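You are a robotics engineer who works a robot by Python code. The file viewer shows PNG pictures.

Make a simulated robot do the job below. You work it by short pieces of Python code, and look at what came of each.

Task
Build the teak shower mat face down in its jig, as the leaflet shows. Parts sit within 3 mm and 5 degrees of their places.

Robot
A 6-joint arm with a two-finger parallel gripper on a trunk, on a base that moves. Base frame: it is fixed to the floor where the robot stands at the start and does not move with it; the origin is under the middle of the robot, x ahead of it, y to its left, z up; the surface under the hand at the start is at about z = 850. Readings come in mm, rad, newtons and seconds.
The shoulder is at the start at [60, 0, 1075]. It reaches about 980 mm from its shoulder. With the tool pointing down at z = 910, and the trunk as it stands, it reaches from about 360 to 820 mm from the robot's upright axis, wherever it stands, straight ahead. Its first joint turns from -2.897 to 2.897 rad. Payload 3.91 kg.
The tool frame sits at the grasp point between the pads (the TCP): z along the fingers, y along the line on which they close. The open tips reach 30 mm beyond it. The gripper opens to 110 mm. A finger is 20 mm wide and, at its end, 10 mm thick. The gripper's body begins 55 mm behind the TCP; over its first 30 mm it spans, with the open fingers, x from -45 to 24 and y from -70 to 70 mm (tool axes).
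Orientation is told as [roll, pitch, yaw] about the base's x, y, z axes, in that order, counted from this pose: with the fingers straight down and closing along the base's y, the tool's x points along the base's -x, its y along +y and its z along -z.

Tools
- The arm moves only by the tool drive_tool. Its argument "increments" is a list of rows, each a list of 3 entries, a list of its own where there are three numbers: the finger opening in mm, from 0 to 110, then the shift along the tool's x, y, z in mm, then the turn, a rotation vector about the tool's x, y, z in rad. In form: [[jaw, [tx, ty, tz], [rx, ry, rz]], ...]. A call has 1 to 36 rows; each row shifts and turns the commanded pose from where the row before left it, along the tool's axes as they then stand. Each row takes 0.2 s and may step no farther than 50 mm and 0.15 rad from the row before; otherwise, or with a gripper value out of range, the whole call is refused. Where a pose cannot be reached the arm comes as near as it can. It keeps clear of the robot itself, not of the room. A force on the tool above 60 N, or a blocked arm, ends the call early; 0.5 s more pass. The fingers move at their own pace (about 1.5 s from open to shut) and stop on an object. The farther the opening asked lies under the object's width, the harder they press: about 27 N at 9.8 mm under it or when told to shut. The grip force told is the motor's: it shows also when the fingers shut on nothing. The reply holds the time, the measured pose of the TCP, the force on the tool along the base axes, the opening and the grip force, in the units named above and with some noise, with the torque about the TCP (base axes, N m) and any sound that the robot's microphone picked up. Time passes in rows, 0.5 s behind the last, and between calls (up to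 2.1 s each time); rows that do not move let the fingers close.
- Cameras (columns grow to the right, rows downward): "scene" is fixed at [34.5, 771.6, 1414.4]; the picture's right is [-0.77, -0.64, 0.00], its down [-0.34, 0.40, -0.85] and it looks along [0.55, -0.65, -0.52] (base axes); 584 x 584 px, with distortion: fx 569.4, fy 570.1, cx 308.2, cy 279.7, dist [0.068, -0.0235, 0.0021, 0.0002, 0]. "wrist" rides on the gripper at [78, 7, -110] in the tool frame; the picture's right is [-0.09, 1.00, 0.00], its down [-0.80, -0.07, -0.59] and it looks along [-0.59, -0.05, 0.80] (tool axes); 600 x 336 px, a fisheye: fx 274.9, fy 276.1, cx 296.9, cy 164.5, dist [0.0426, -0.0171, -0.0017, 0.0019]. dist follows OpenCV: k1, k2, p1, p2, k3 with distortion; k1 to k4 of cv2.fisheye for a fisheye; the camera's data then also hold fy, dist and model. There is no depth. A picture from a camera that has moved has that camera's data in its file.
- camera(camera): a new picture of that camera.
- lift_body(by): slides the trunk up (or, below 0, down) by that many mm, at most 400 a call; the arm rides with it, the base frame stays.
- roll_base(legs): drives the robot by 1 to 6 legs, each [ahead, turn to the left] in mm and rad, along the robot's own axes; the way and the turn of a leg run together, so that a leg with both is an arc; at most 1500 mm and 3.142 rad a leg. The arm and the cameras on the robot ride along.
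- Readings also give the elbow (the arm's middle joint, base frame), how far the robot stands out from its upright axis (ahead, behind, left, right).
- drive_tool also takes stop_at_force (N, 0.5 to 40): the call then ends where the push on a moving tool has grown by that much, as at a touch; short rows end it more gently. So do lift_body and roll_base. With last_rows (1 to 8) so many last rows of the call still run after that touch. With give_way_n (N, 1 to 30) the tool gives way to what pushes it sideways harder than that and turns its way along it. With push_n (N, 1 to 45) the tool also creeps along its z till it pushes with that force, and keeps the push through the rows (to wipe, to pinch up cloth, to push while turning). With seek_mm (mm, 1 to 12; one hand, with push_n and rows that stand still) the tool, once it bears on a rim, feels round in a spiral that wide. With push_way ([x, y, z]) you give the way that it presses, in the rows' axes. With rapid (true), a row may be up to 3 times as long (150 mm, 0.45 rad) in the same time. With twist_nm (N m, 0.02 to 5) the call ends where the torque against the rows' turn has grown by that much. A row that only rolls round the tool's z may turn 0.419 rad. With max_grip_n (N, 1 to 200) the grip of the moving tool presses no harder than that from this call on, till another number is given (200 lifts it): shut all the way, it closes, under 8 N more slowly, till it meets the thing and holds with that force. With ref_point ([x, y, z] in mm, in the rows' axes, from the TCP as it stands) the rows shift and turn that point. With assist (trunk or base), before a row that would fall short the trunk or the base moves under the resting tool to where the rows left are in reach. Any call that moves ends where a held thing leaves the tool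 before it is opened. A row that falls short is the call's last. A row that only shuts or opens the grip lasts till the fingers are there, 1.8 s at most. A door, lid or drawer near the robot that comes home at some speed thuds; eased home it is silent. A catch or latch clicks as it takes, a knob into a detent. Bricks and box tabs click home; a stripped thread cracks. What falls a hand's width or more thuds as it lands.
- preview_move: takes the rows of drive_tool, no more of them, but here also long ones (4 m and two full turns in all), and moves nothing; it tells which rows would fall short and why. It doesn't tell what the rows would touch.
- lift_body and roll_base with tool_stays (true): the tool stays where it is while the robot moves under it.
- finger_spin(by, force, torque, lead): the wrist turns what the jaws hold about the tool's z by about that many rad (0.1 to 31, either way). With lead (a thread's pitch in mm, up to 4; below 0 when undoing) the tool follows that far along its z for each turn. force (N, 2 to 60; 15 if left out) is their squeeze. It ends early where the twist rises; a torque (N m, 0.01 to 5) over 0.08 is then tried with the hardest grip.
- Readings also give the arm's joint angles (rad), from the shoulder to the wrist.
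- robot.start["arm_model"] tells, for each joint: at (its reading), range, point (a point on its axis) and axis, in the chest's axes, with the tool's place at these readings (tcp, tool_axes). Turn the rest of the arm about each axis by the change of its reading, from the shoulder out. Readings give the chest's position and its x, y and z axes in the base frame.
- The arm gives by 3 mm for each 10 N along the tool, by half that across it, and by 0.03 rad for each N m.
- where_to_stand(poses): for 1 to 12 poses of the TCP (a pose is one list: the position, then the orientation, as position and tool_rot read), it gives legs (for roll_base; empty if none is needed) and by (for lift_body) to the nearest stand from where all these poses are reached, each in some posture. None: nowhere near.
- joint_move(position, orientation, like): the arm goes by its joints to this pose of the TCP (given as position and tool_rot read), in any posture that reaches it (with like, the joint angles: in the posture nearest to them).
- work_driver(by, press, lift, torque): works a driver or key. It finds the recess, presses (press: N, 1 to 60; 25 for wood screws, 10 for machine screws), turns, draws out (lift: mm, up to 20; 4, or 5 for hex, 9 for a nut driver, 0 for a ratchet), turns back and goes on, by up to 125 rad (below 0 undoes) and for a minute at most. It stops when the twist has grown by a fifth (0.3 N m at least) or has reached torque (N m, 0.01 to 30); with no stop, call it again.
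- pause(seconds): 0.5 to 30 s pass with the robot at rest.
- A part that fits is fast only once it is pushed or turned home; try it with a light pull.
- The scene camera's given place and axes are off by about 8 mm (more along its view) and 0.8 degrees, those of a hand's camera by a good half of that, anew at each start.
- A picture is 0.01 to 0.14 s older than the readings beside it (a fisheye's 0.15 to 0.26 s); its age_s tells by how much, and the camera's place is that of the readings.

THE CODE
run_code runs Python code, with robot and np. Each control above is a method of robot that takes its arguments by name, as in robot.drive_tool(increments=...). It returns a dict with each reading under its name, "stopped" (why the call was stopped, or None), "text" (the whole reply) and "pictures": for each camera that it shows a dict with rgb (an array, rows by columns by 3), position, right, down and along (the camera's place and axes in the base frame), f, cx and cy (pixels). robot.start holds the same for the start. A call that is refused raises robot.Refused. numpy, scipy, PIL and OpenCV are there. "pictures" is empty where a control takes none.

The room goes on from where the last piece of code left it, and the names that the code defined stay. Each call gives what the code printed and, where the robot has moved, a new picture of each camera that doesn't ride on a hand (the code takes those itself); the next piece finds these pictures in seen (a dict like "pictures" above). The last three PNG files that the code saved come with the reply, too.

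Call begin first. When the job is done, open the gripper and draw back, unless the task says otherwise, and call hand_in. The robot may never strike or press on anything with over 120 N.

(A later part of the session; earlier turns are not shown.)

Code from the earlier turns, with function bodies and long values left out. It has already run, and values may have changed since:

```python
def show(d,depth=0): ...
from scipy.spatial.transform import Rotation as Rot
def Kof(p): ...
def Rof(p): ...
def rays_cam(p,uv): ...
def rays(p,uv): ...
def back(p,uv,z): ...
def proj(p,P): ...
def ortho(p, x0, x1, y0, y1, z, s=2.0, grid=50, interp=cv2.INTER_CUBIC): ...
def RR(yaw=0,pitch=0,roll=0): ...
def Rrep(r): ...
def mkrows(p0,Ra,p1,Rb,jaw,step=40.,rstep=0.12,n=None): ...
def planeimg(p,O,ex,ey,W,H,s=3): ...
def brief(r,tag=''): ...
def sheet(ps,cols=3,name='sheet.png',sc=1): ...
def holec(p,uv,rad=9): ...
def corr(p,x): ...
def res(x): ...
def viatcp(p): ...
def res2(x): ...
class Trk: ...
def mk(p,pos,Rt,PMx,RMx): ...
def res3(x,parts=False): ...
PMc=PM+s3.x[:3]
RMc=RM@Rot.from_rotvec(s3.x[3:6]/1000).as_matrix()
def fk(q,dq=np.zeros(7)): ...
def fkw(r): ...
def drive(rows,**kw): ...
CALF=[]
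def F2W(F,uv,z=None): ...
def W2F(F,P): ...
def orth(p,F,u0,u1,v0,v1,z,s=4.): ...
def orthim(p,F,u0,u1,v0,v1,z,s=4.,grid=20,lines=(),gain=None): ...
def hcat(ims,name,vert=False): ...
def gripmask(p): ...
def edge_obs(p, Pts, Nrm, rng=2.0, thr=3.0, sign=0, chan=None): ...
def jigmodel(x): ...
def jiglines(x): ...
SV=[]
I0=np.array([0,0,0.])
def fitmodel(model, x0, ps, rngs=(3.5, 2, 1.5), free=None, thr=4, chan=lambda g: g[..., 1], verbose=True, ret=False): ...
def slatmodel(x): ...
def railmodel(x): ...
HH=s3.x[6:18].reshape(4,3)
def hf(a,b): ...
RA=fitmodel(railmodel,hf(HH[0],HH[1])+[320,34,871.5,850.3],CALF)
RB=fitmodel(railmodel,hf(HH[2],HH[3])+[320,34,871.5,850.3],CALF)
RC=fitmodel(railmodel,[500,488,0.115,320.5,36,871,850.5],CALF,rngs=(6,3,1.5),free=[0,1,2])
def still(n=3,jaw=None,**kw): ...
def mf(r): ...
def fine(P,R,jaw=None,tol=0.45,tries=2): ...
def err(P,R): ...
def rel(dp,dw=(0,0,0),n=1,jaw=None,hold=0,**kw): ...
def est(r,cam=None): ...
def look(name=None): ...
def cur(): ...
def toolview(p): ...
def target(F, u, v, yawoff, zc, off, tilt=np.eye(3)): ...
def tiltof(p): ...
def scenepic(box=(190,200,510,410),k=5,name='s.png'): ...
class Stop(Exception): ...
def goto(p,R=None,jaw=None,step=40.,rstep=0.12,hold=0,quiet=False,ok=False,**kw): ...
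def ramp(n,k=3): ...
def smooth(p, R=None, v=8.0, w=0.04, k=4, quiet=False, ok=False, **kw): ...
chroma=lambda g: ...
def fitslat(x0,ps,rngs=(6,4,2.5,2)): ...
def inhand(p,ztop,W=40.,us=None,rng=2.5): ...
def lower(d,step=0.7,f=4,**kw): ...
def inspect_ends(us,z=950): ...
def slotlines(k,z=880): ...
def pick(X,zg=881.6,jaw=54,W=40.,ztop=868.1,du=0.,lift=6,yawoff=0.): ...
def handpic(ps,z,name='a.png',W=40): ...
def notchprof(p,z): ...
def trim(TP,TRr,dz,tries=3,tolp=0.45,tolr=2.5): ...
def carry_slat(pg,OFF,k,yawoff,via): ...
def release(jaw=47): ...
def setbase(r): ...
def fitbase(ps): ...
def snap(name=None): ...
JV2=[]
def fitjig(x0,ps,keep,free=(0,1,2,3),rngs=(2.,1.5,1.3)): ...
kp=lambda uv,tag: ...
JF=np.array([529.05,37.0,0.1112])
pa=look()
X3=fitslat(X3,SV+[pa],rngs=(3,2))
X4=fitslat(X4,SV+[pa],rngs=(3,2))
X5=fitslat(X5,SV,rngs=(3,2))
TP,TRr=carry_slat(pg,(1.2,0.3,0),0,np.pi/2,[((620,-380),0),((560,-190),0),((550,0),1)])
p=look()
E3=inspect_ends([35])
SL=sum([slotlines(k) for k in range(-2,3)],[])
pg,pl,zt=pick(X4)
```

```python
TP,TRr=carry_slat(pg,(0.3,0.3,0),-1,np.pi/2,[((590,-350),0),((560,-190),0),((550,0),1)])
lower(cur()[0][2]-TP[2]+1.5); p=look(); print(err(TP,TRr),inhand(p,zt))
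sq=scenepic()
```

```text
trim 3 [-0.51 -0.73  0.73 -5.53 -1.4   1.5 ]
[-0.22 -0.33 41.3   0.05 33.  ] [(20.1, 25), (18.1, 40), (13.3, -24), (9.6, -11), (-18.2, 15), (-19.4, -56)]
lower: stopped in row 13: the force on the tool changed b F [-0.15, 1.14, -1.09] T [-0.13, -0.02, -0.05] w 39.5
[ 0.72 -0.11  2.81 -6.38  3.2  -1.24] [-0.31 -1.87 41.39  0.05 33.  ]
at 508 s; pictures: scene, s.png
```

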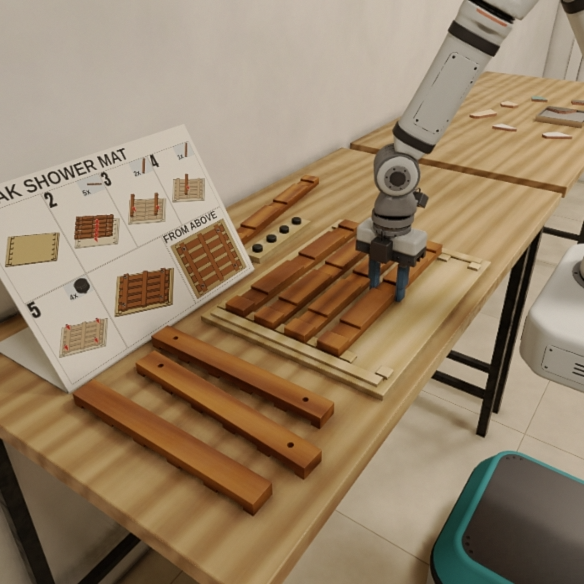

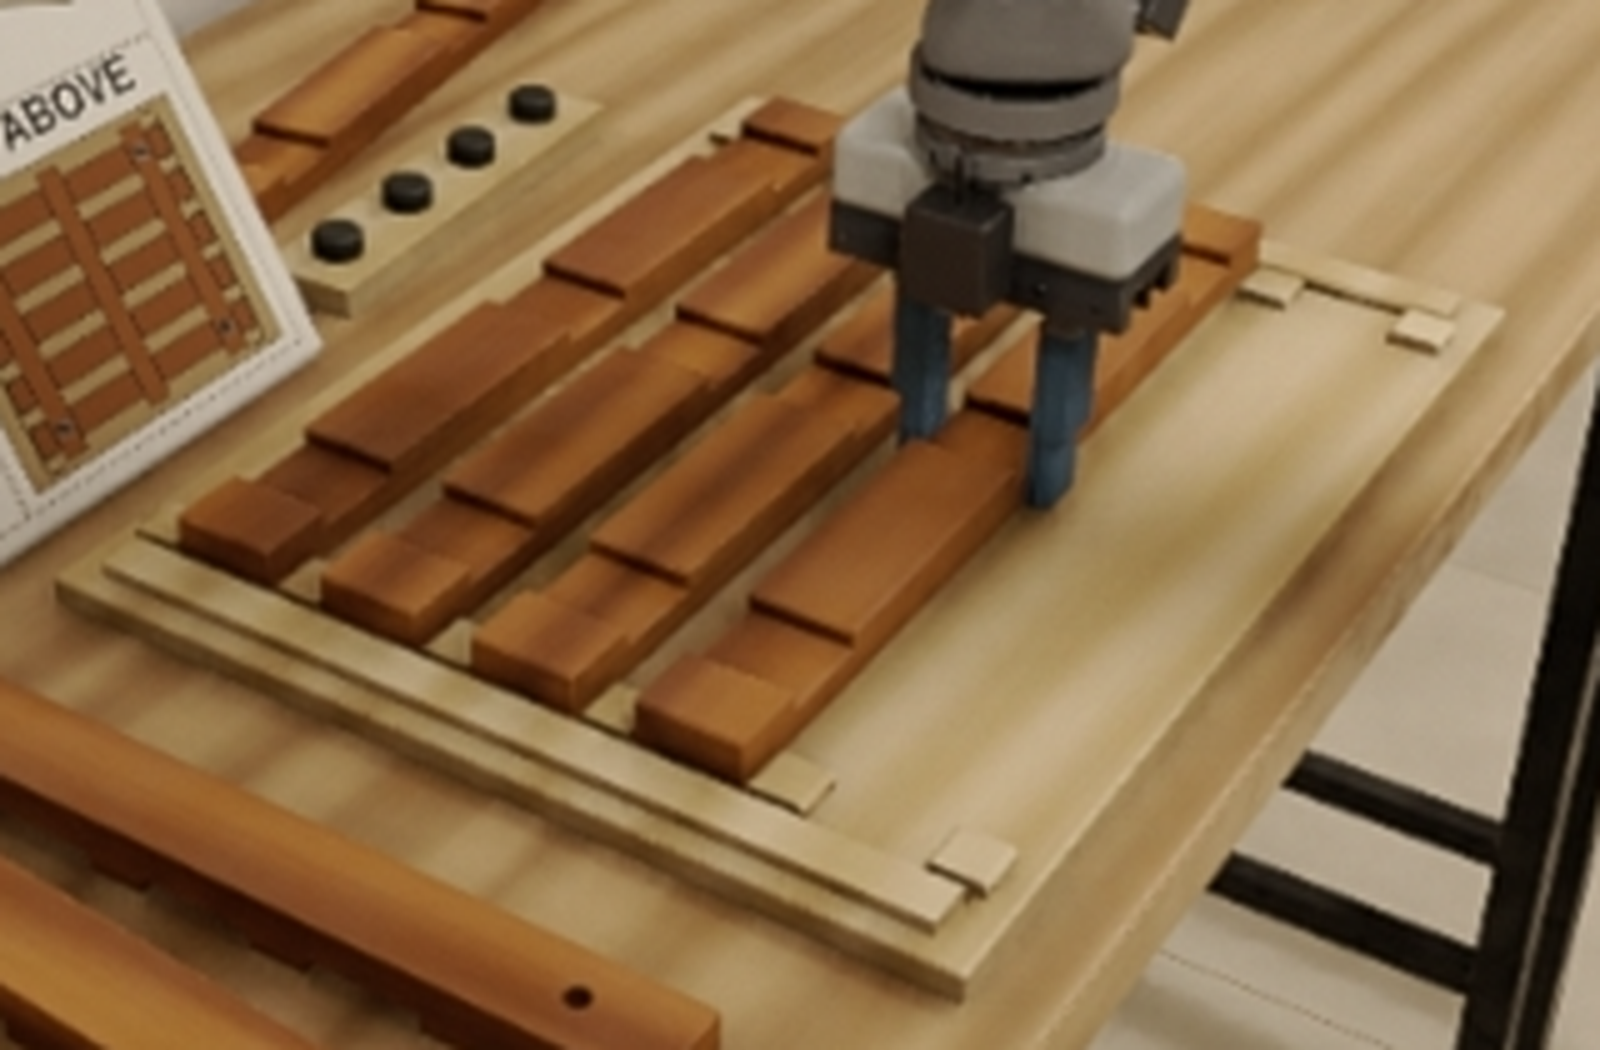

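```python
rel([-0.3,0.8,0.3],[0.004,0,0],n=2)
lower(4.5); p=look(); print(err(TP,TRr),inhand(p,zt))
```

```text
lower: stopped in row 5: the force on the tool changed by F [-0.13, 0.1, -1.78] T [0.03, 0.04, 0.0] w 39.5
[-0.02 -0.11  1.46  6.74  2.23 -1.9 ] [-0.27 -0.29 41.44  0.04 33.  ]
at 512 s; pictures: scene
```

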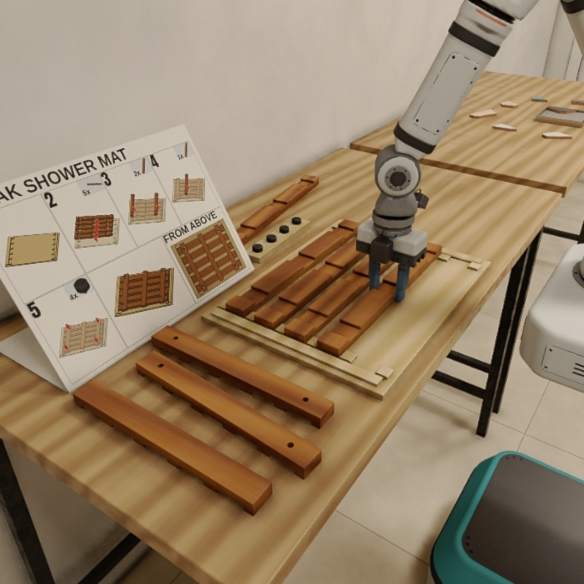

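```python
release()
E4=inspect_ends([-27])
hcat([orthim(E4[1],JF,-105,40,110,240,880,s=6,grid=10,lines=SL),orthim(E4[0],JF,-105,40,-240,-110,880,s=6,grid=10,lines=SL)],'b.png')
goto([580,0,980],RR(0.1),quiet=True)
FV=[]
for P,R in [([790,-20,960],RR(0.1)),([740,-20,960],RR(0.1)),([780,-60,960],RR(-1.4))]:
    goto(P,R,jaw=70,quiet=True); FV.append(look())
goto([X5[0],X5[1],960],RR(X5[2]),jaw=54,step=20); look('w.png')
hcat([orthim(q,I0,740,830,-120,100,878,s=4,grid=20) for q in FV],'a.png',True)
```

```text
F [0.59, 1.17, -1.61] [-0.11, -0.04, 0.01]
 t 533.2 p [886.2, -126.3, 959.3] rot [-0.005, -0.002, -1.322] F [0.3, 0.1, -0.5] T [0.0, -0.04, 0.04] w 54.5 g 0.1 stop None
at 534 s; pictures: scene, b.png, w.png, a.png
```

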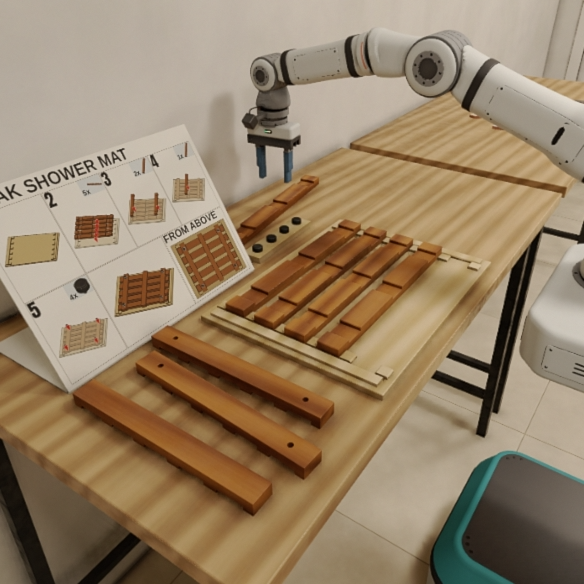

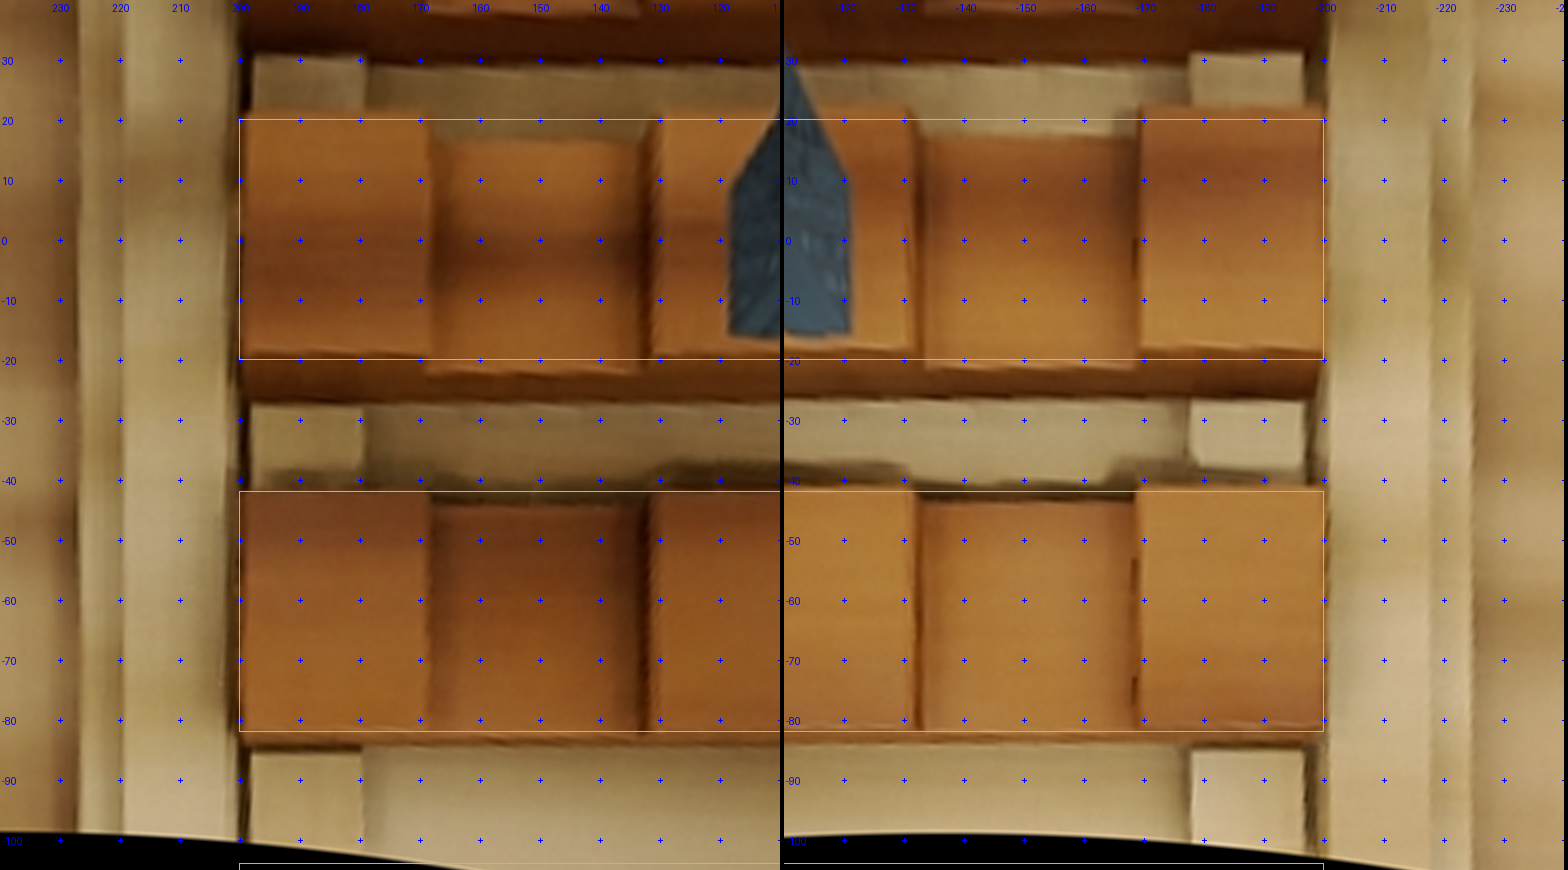

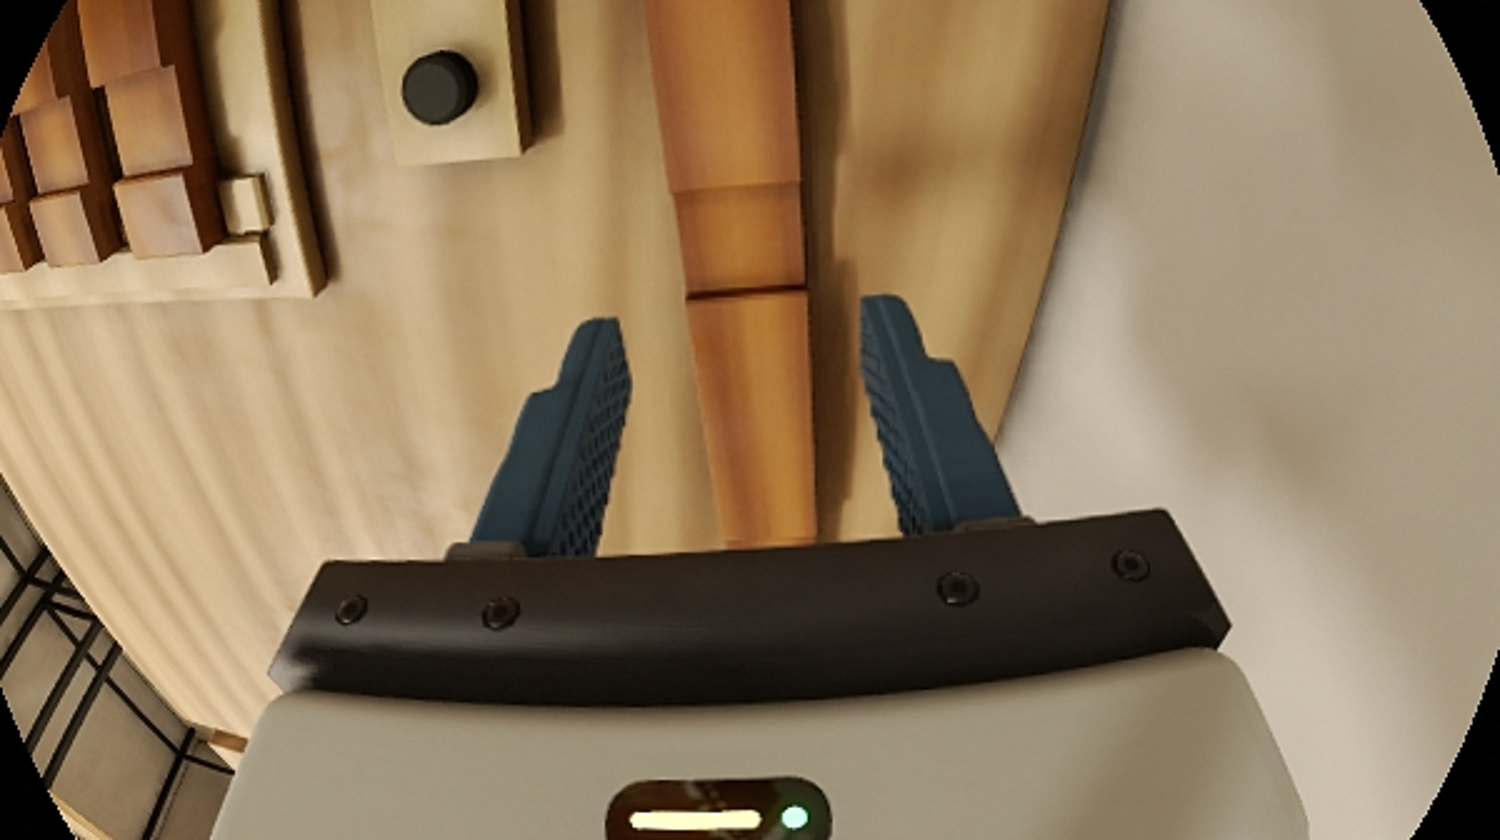

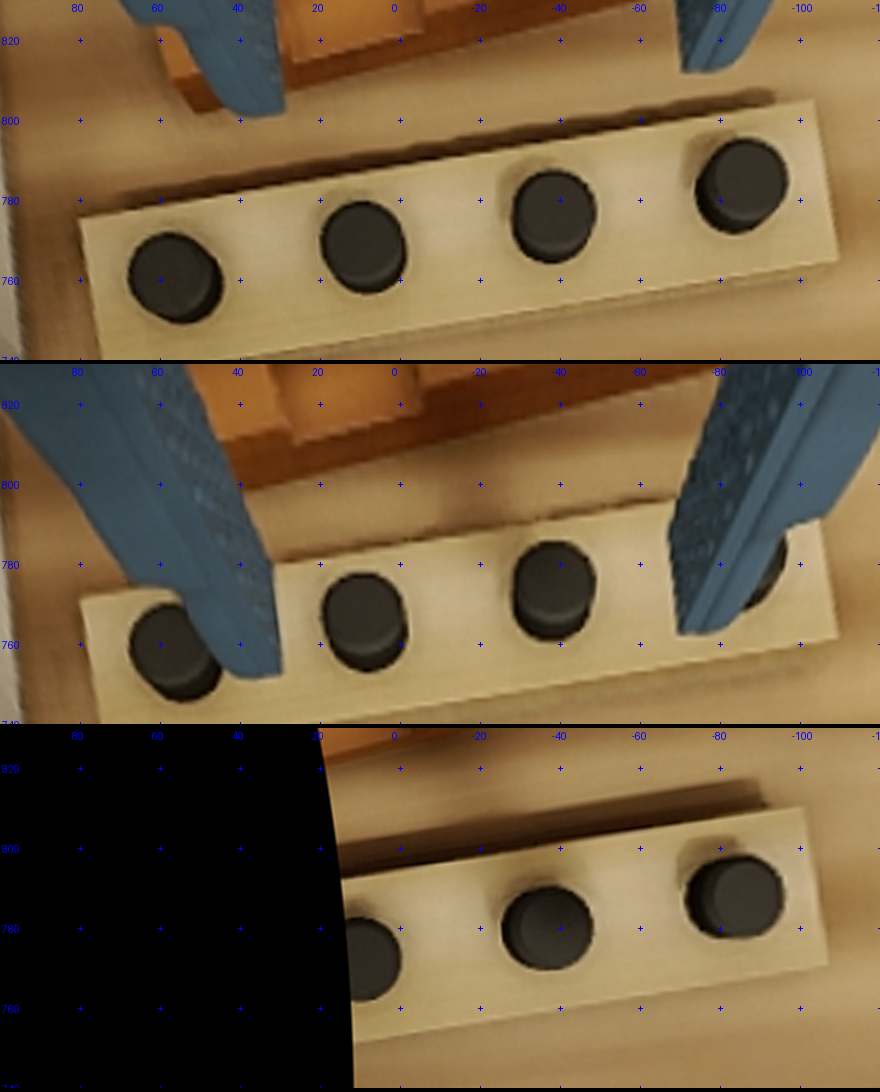

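```python
pg,pl,zt=pick(X5); print(notchprof(pl,zt)); handpic([pg,pl],zt)
```

```text
grip t 541.1 p [885.1, -128.7, 881.8] rot [-0.001, 0.002, -1.311] F [0.2, -0.2, -1.1] T [0.0, 0.02, -0.02] w 39.5 g 27.3 stop None
    > mean force: [-0.38, -0.13, 0.13]
err [-0.4  -1.07  0.6   2.01 -0.08  1.74] inhand [ 0.88 -0.07 41.49  0.06 33.  ]
lifted [-0.34, -0.3, -2.08] [0.0, 0.02, -0.04] 39.5 [ 0.84 -0.38 41.44  0.05 33.  ]
[(21.2, 39), (19.1, 46), (14.4, -52), (10.8, -8), (3.4, 6), (-18.4, -50)]
at 543 s; pictures: scene, a.png
```

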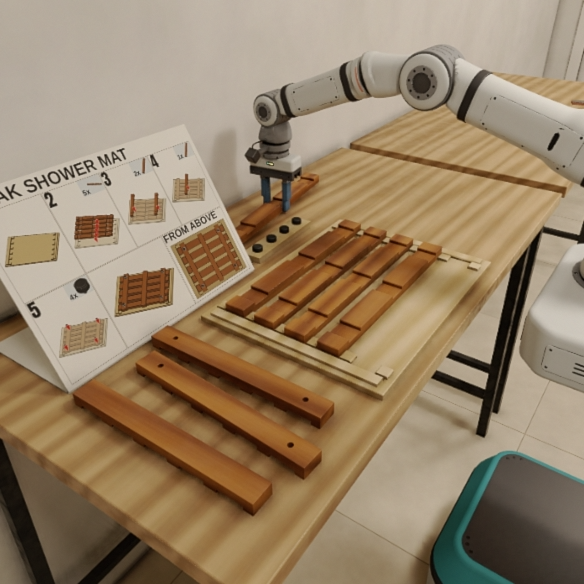

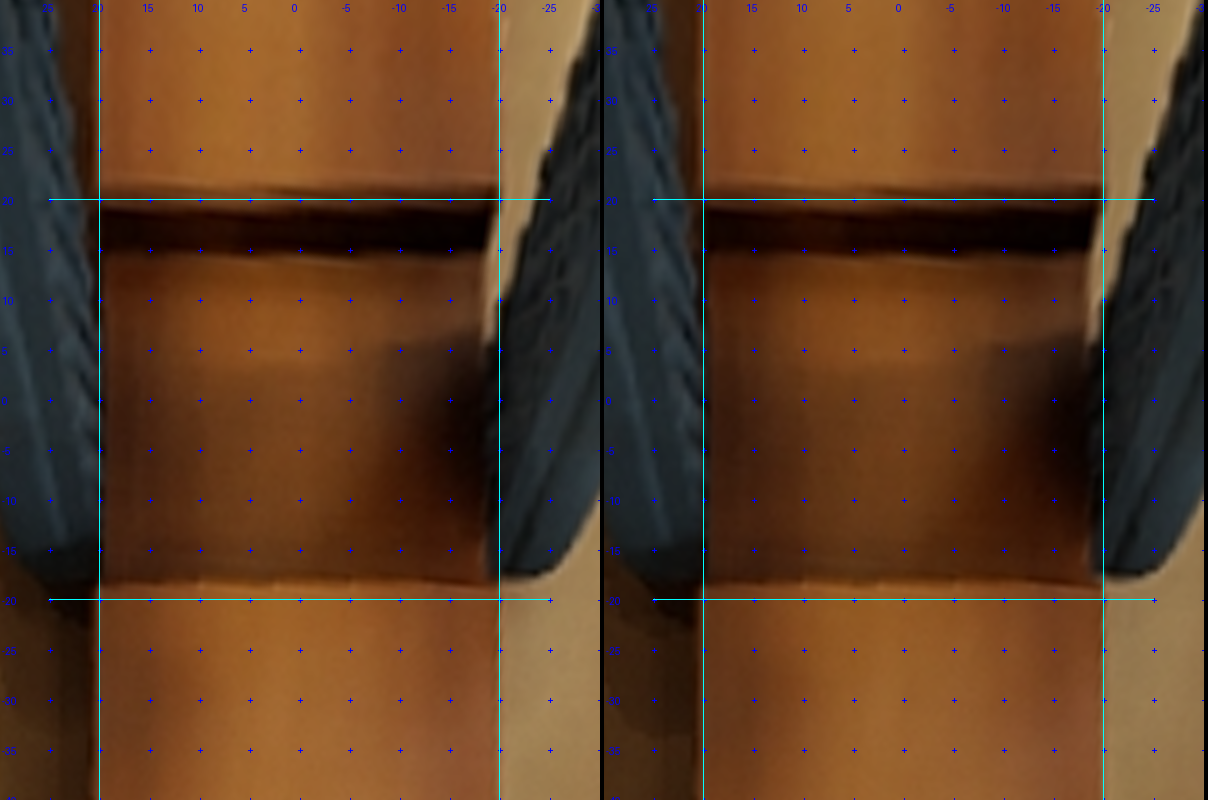

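```python
TP,TRr=carry_slat(pg,(1.0,0.3,0),-2,-np.pi/2,[((860,-165),0),((620,-160),1),((480,-20),1)])
lower(cur()[0][2]-TP[2]+1.5); p=look(); print(err(TP,TRr),inhand(p,zt))
sq=scenepic()
```

```text
trim 3 [-0.4   0.13 -0.27 -3.13  7.73  0.07]
[ 0.66 -1.76 41.28  0.05 33.  ] [(21.2, 45), (19.1, 27), (14.3, -31), (10.6, -11), (-18.6, -32)]
lower: stopped in row 9: the force on the tool changed by F [0.68, -1.35, -1.32] T [-0.09, -0.02, 0.0] w 39.5
[ 0.13 -0.82  2.62 -5.69  7.36 -0.13] [ 0.68 -2.4  41.44  0.03 33.  ]
at 575 s; pictures: scene, s.png
```

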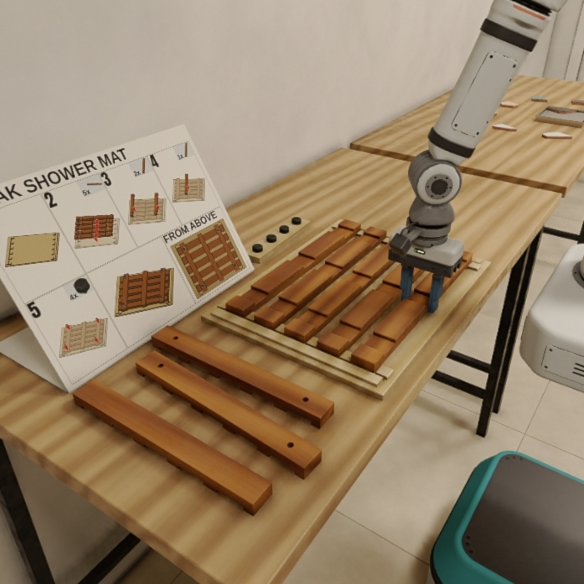

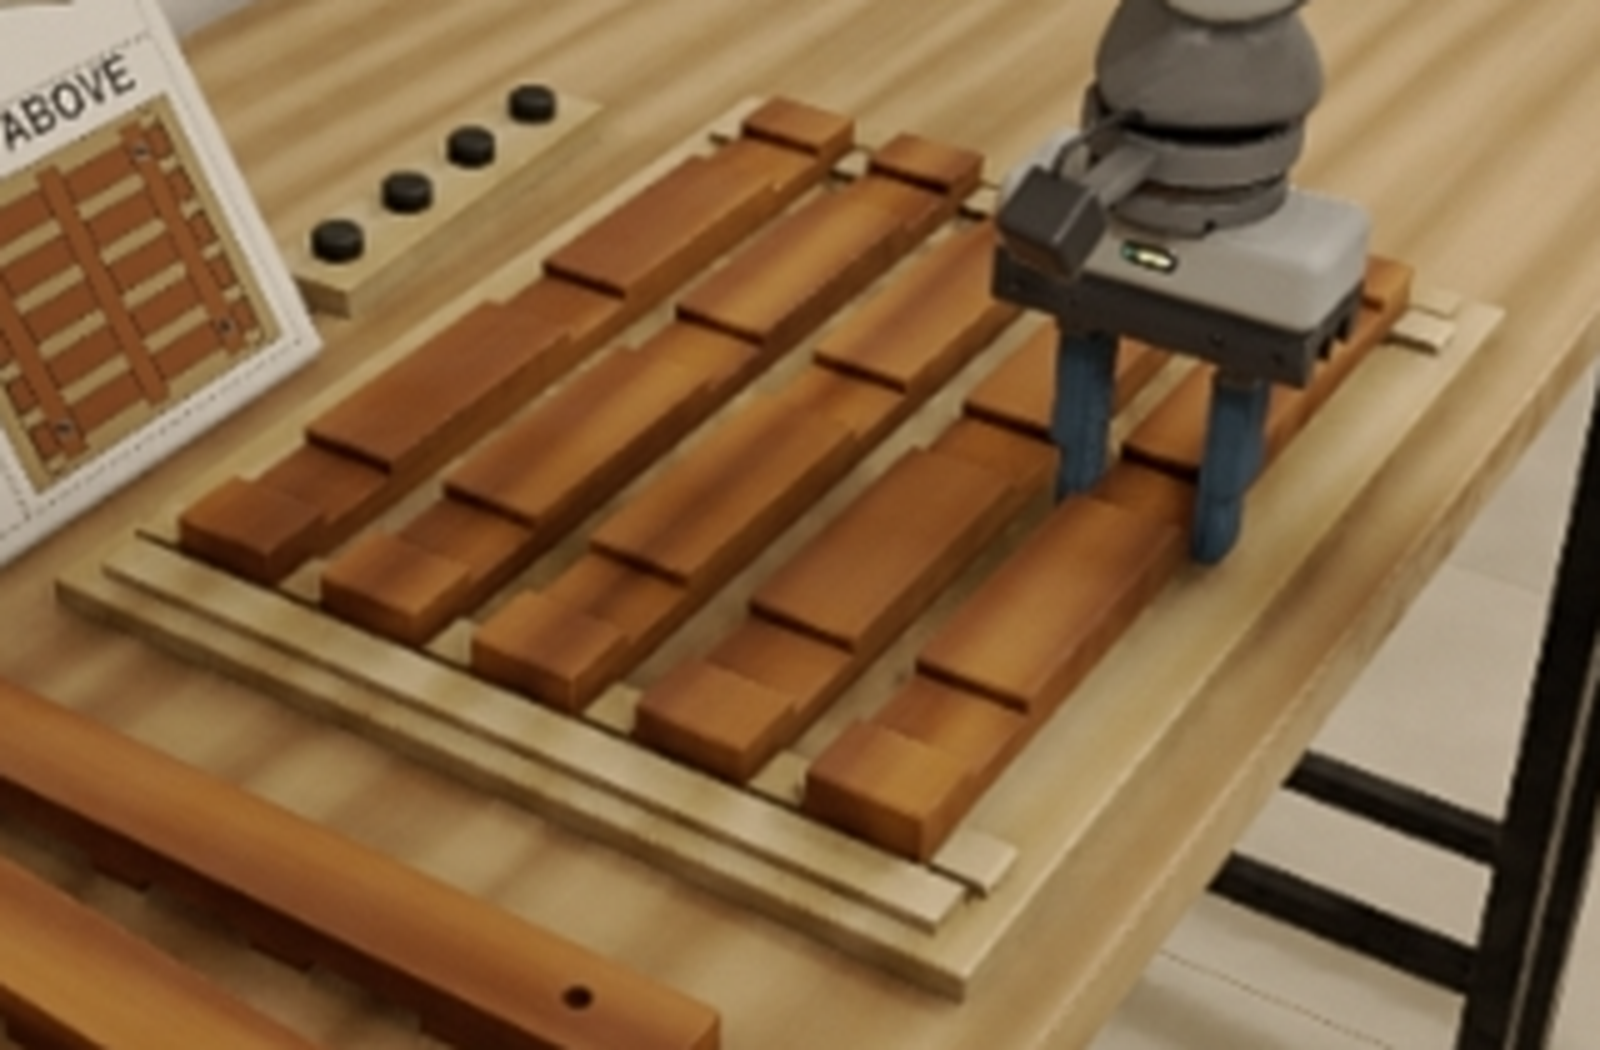

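```python
rel([-0.1,0.9,0.5],[0.002,-0.003,0],n=2); print(err(TP,TRr))
lower(4.5); p=look(); print(err(TP,TRr),inhand(p,zt),notchprof(p,zt))
```

```text
[ 0.78 -0.52  3.85 -9.7  -0.29 -0.27]
lower: stopped in row 3: the force on the tool changed by F [0.61, -3.54, -2.63] T [-0.31, -0.07, 0.05] w 39.5
[ 0.43 -0.54  3.63 -6.38 -0.44  1.22] [ 0.67 -1.63 41.36  0.04 33.  ] [(21.2, 41), (19.1, 27), (14.3, -28), (10.6, -10), (-17.5, 6), (-18.5, -31)]
at 578 s; pictures: scene
```

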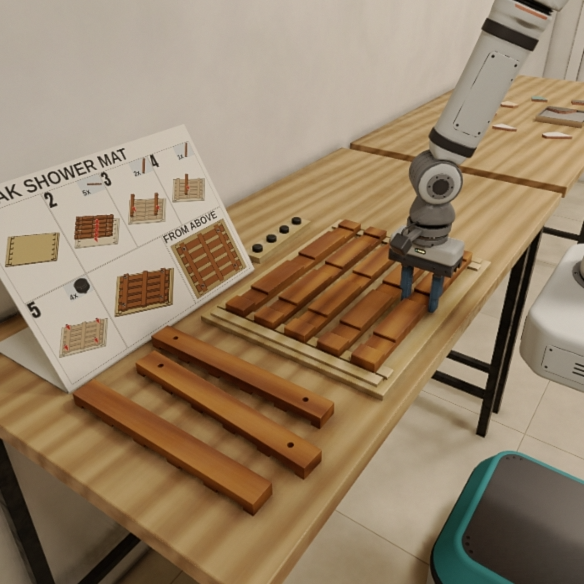

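```python
r=rel([0.1,-1.5,0],n=2,hold=3); print(err(TP,TRr),r['mean force'],r['wrist_torque'])
lower(5); p=look(); print(err(TP,TRr),inhand(p,zt),notchprof(p,zt))
```

```text
[ 0.39 -1.22  3.47  2.92  0.66 -0.85] [0.3, -0.67, -1.7] [-0.06, 0.0, 0.08]
lower: no stop F [1.11, -0.16, -1.63] T [-0.26, -0.06, 0.21] w 39.5
[ 0.74 -1.17 -1.44  1.09 -0.04 -2.06] [ 0.69 -1.1  41.38  0.05 33.  ] [(21.4, 40), (19.1, 29), (14.3, -30), (10.4, -10), (-17.5, 7), (-18.6, -34)]
at 583 s; pictures: scene
```

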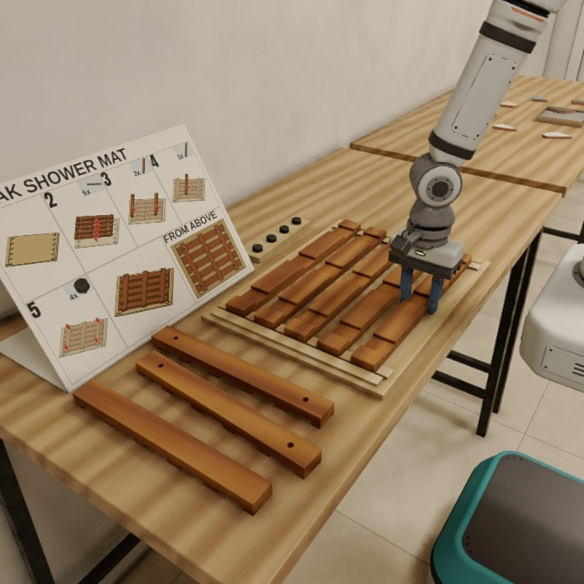

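```python
lower(2,step=0.5); print(err(TP,TRr))
release()
E5=[]
for u,v in[(-70,-185),(35,-185),(140,-185),(140,185),(35,185),(-70,185)]:
    goto(F2W(JF,[u,v],960),RR(JF[2]),jaw=100,quiet=True); E5.append(look())
hcat([orthim(E5[5],JF,-160,0,110,240,880,s=6,grid=10,lines=SL),orthim(E5[0],JF,-160,0,-240,-110,880,s=6,grid=10,lines=SL)],'b.png')
sq=scenepic()
```

```text
lower: stopped in row 3: the force on the tool changed by F [1.63, -0.16, -2.1] T [-0.02, -0.04, 0.17] w 39.5
[ 1.17 -1.17 -1.24  2.13 -0.48 -2.41]
F [0.82, -0.48, -1.91] [0.1, -0.03, 0.23]
at 601 s; pictures: scene, b.png, s.png
```

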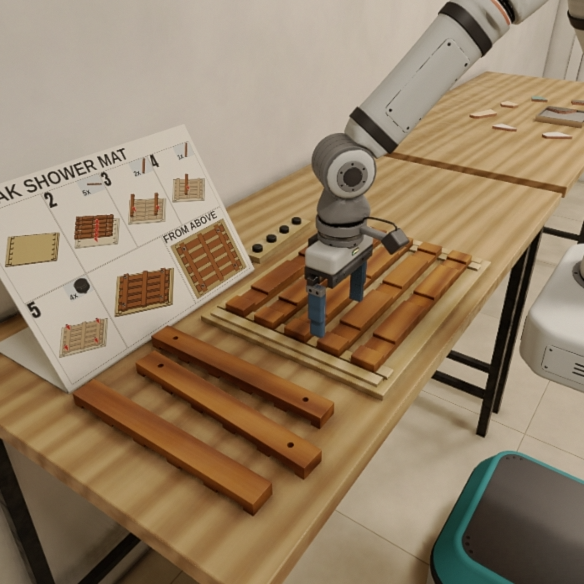

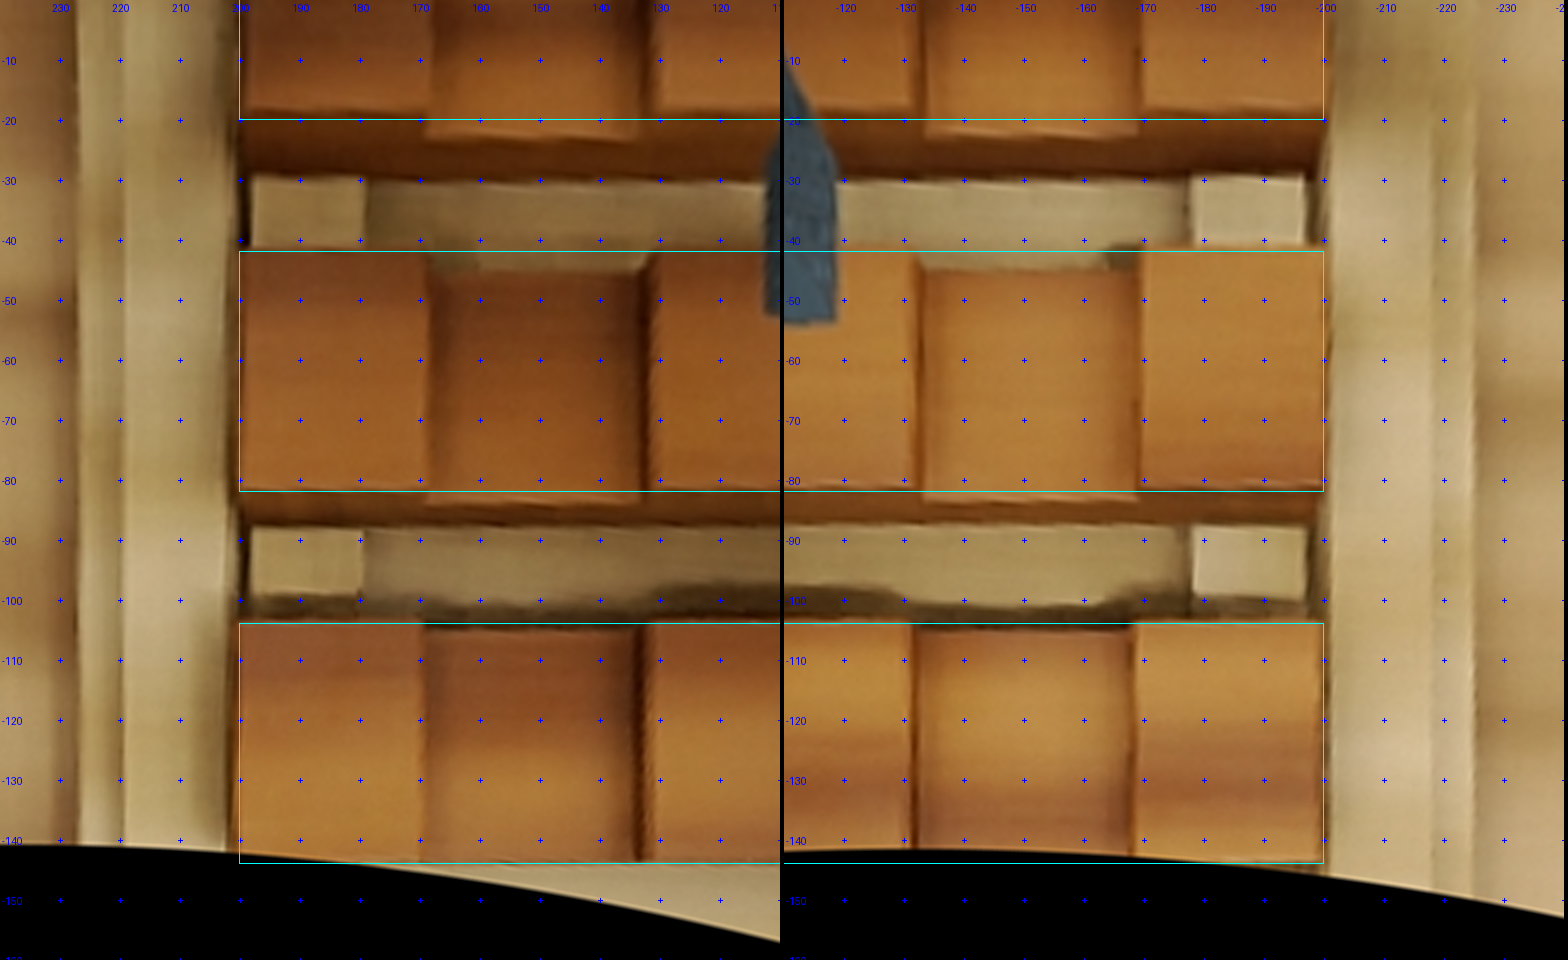

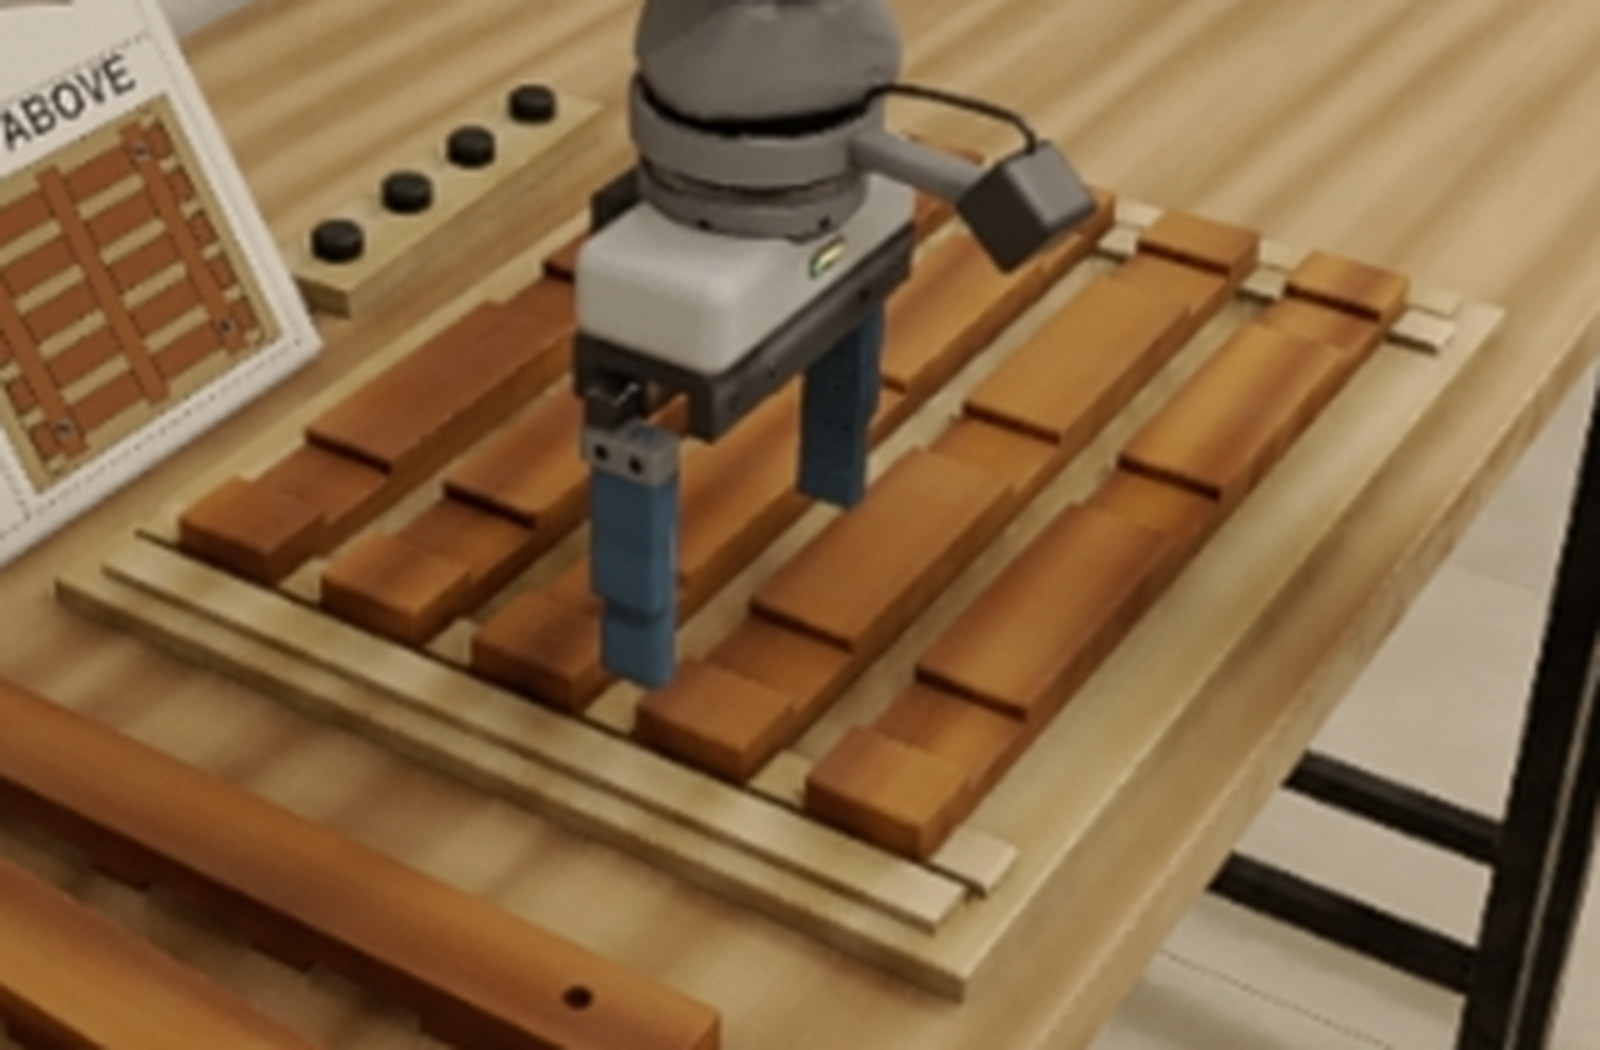

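```python
PMc[2]=-109.1
Rn=RR(JF[2]-np.pi/2)
goto(F2W(JF,[-124,218],940),Rn,jaw=3,hold=2,quiet=True)
goto(F2W(JF,[-124,216],900.5),Rn,step=6,stop_at_force=5); print(W2F(JF,cur()[0]),cur()[0][2])
d=F2W([0,0,JF[2]],[0,-9],0); r=rel(d,n=18,stop_at_force=3.5); brief(r); print(W2F(JF,cur()[0]))
rel(-d*0.6,n=3); rel([0,0,55],n=4)
E6=[]
for u,v in[(-70,185),(-70,-185)]:
    goto(F2W(JF,[u,v],960),RR(JF[2]),jaw=100,quiet=True); E6.append(look())
hcat([orthim(E6[0],JF,-150,30,110,240,880,s=5,grid=10,lines=SL),orthim(E6[1],JF,-150,30,-240,-110,880,s=5,grid=10,lines=SL)],'b.png')
```

```text
t 606.5 p [383.9, 237.9, 900.7] rot [-0.003, -0.001, -1.461] F [-0.2, 0.3, 0.0] T [0.0, 0.01, 0.01] w 3.1 g 0.1 stop None
[-122.9   216.66] 900.3401986145348
 t 610.5 p [383.7, 231.6, 902.2] rot [-0.002, 0.001, -1.461] F [0.6, 0.6, -0.1] T [0.01, -0.04, 0.02] w 3.1 g 0.0 stop stopped in row 18: the force on the tool changed by as much as was asked; the commanded pose now lies on the row's line, as far along as the tool got
    > stopped in row 18: the force on the tool changed by as much as was asked; the commanded pose now lies on the row's line, as far along as the tool got
[-123.05  209.31]
at 619 s; pictures: scene, b.png
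```

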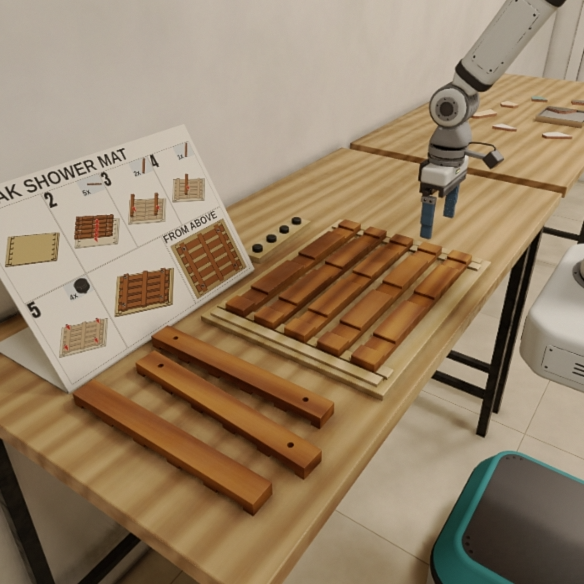

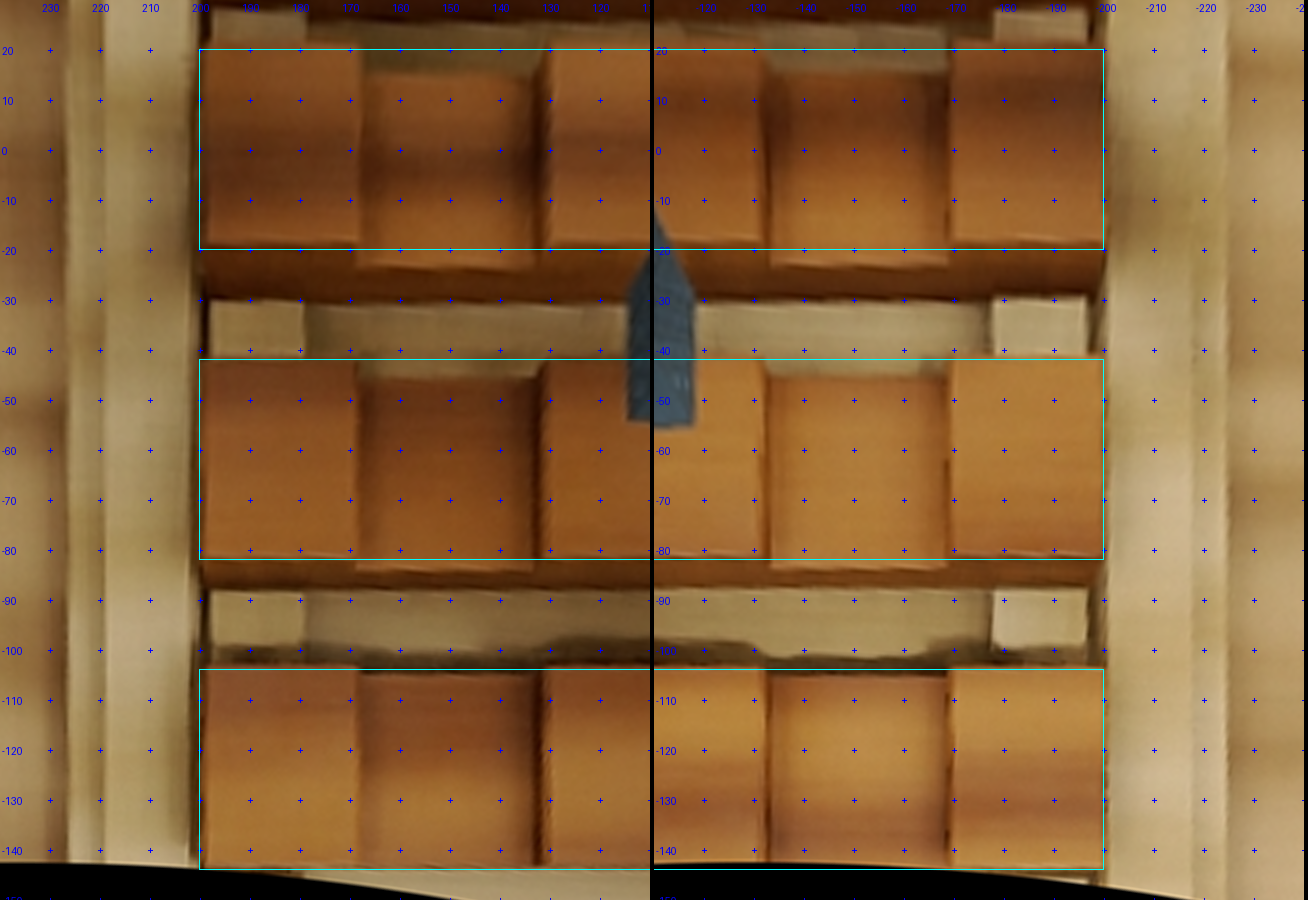

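```python
def refresh(ps):
    for p in ps: p.update(mk(p,p['tcp'],p['Rt'],PMc,RMc))
refresh(E5+CALF+FV+JV2)
goto([500,100,980],quiet=True)
RV=[]
for P,R in [([430,335,950],RR(0.11)),([540,345,950],RR(0.11)),([640,360,960],RR(0.11)),([600,415,950],RR(0.11)),([500,420,950],RR(0.11)),([400,420,950],RR(0.11)),([400,480,950],RR(0.11)),([520,400,980],RR(1.68)),([520,300,930],RR(1.68,0,0)@Rot.from_rotvec([0,0.35,0]).as_matrix())]:
    goto(P,R,jaw=110,quiet=True); RV.append(look()); print(np.round(RV[-1]['tcp']-P,1),end='')
look('w.png')
RD=[320.5,36,870.4,850]
def railfit(x,ps,free=[0,1,2],rngs=(2.5,2,1.5),chan=chroma): return fitmodel(railmodel,list(x[:3])+RD,ps,free=free,rngs=rngs,chan=chan,thr=5)
for X in(RA,RB,RC):
    print(); railfit(X,CALF,free=range(7)); railfit(X,CALF); railfit(X,RV)
for j in range(4):
    out=[]
    for p in RV:
        uv=proj(p,HH[j]-[0,0,0.7])[0]
        if 15<uv[0]<585 and 8<uv[1]<200 and not gripmask(p)[int(uv[1]),int(uv[0])]:
            h=holec(p,uv,rad=12)
            if h is not None and h[1]<260: out.append(back(p,h[0],870.5)[0][:2]-HH[j][:2])
    print(j,np.round(out,1).tolist())
```

```text
[1.1 0.3 1.1][ 0.5 -0.5  1. ][-0.5 -0.3 -1.8][-0.8  0.3  2.1][1.1 0.6 0.2][ 0.1 -0.7 -1. ][0.4 1.2 1.5][-0.1 -1.3 -0.7][-0.6  0.1 -0.2]
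725 rms 0.42 med 0.28 [525.467, 345.8481, 0.1157, 321.1054, 36.8733, 870.1258, 851.6863] sd [0.066, 0.028, 0.0, 0.176, 0.11, 0.112, 0.214]
715 rms 0.48 med 0.29 [525.4009, 345.709, 0.115, 320.5, 36.0, 870.4, 850.0] sd [0.052, 0.028, 0.0]
138 rms 0.69 med 0.39 [525.317, 345.7259, 0.1153, 320.5, 36.0, 870.4, 850.0] sd [0.094, 0.06, 0.001]

598 rms 0.52 med 0.40 [488.294, 410.8771, 0.0492, 321.1939, 36.7517, 869.8183, 850.4458] sd [0.054, 0.035, 0.0, 0.151, 0.124, 0.132, 0.255]
592 rms 0.54 med 0.41 [488.2258, 410.841, 0.0493, 320.5, 36.0, 870.4, 850.0] sd [0.054, 0.036, 0.0]
118 rms 0.68 med 0.46 [487.9398, 411.209, 0.0486, 320.5, 36.0, 870.4, 850.0] sd [0.157, 0.058, 0.001]

349 rms 0.46 med 0.35 [500.0784, 495.1185, 0.1067, 320.6986, 37.6828, 869.974, 851.5317] sd [0.09, 0.068, 0.001, 0.24, 0.159, 0.171, 0.221]
336 rms 0.54 med 0.33 [500.1013, 495.4221, 0.1078, 320.5, 36.0, 870.4, 850.0] sd [0.072, 0.047, 0.0]
107 rms 0.59 med 0.46 [499.7881, 495.6022, 0.1042, 320.5, 36.0, 870.4, 850.0] sd [0.122, 0.091, 0.001]
0 [[-0.2, 0.1], [-0.3, 0.1], [0.2, 0.6], [-0.0, -0.5]]
1 [[-0.2, -0.1], [-0.5, 0.2], [0.4, -0.3]]
2 [[-0.4, 0.3], [-0.4, 0.1], [0.1, 0.6], [-0.1, -0.2]]
3 [[1.0, 0.6], [-0.1, -0.2], [-0.5, 0.2], [0.4, -0.2]]
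at 638 s; pictures: scene, w.png
```

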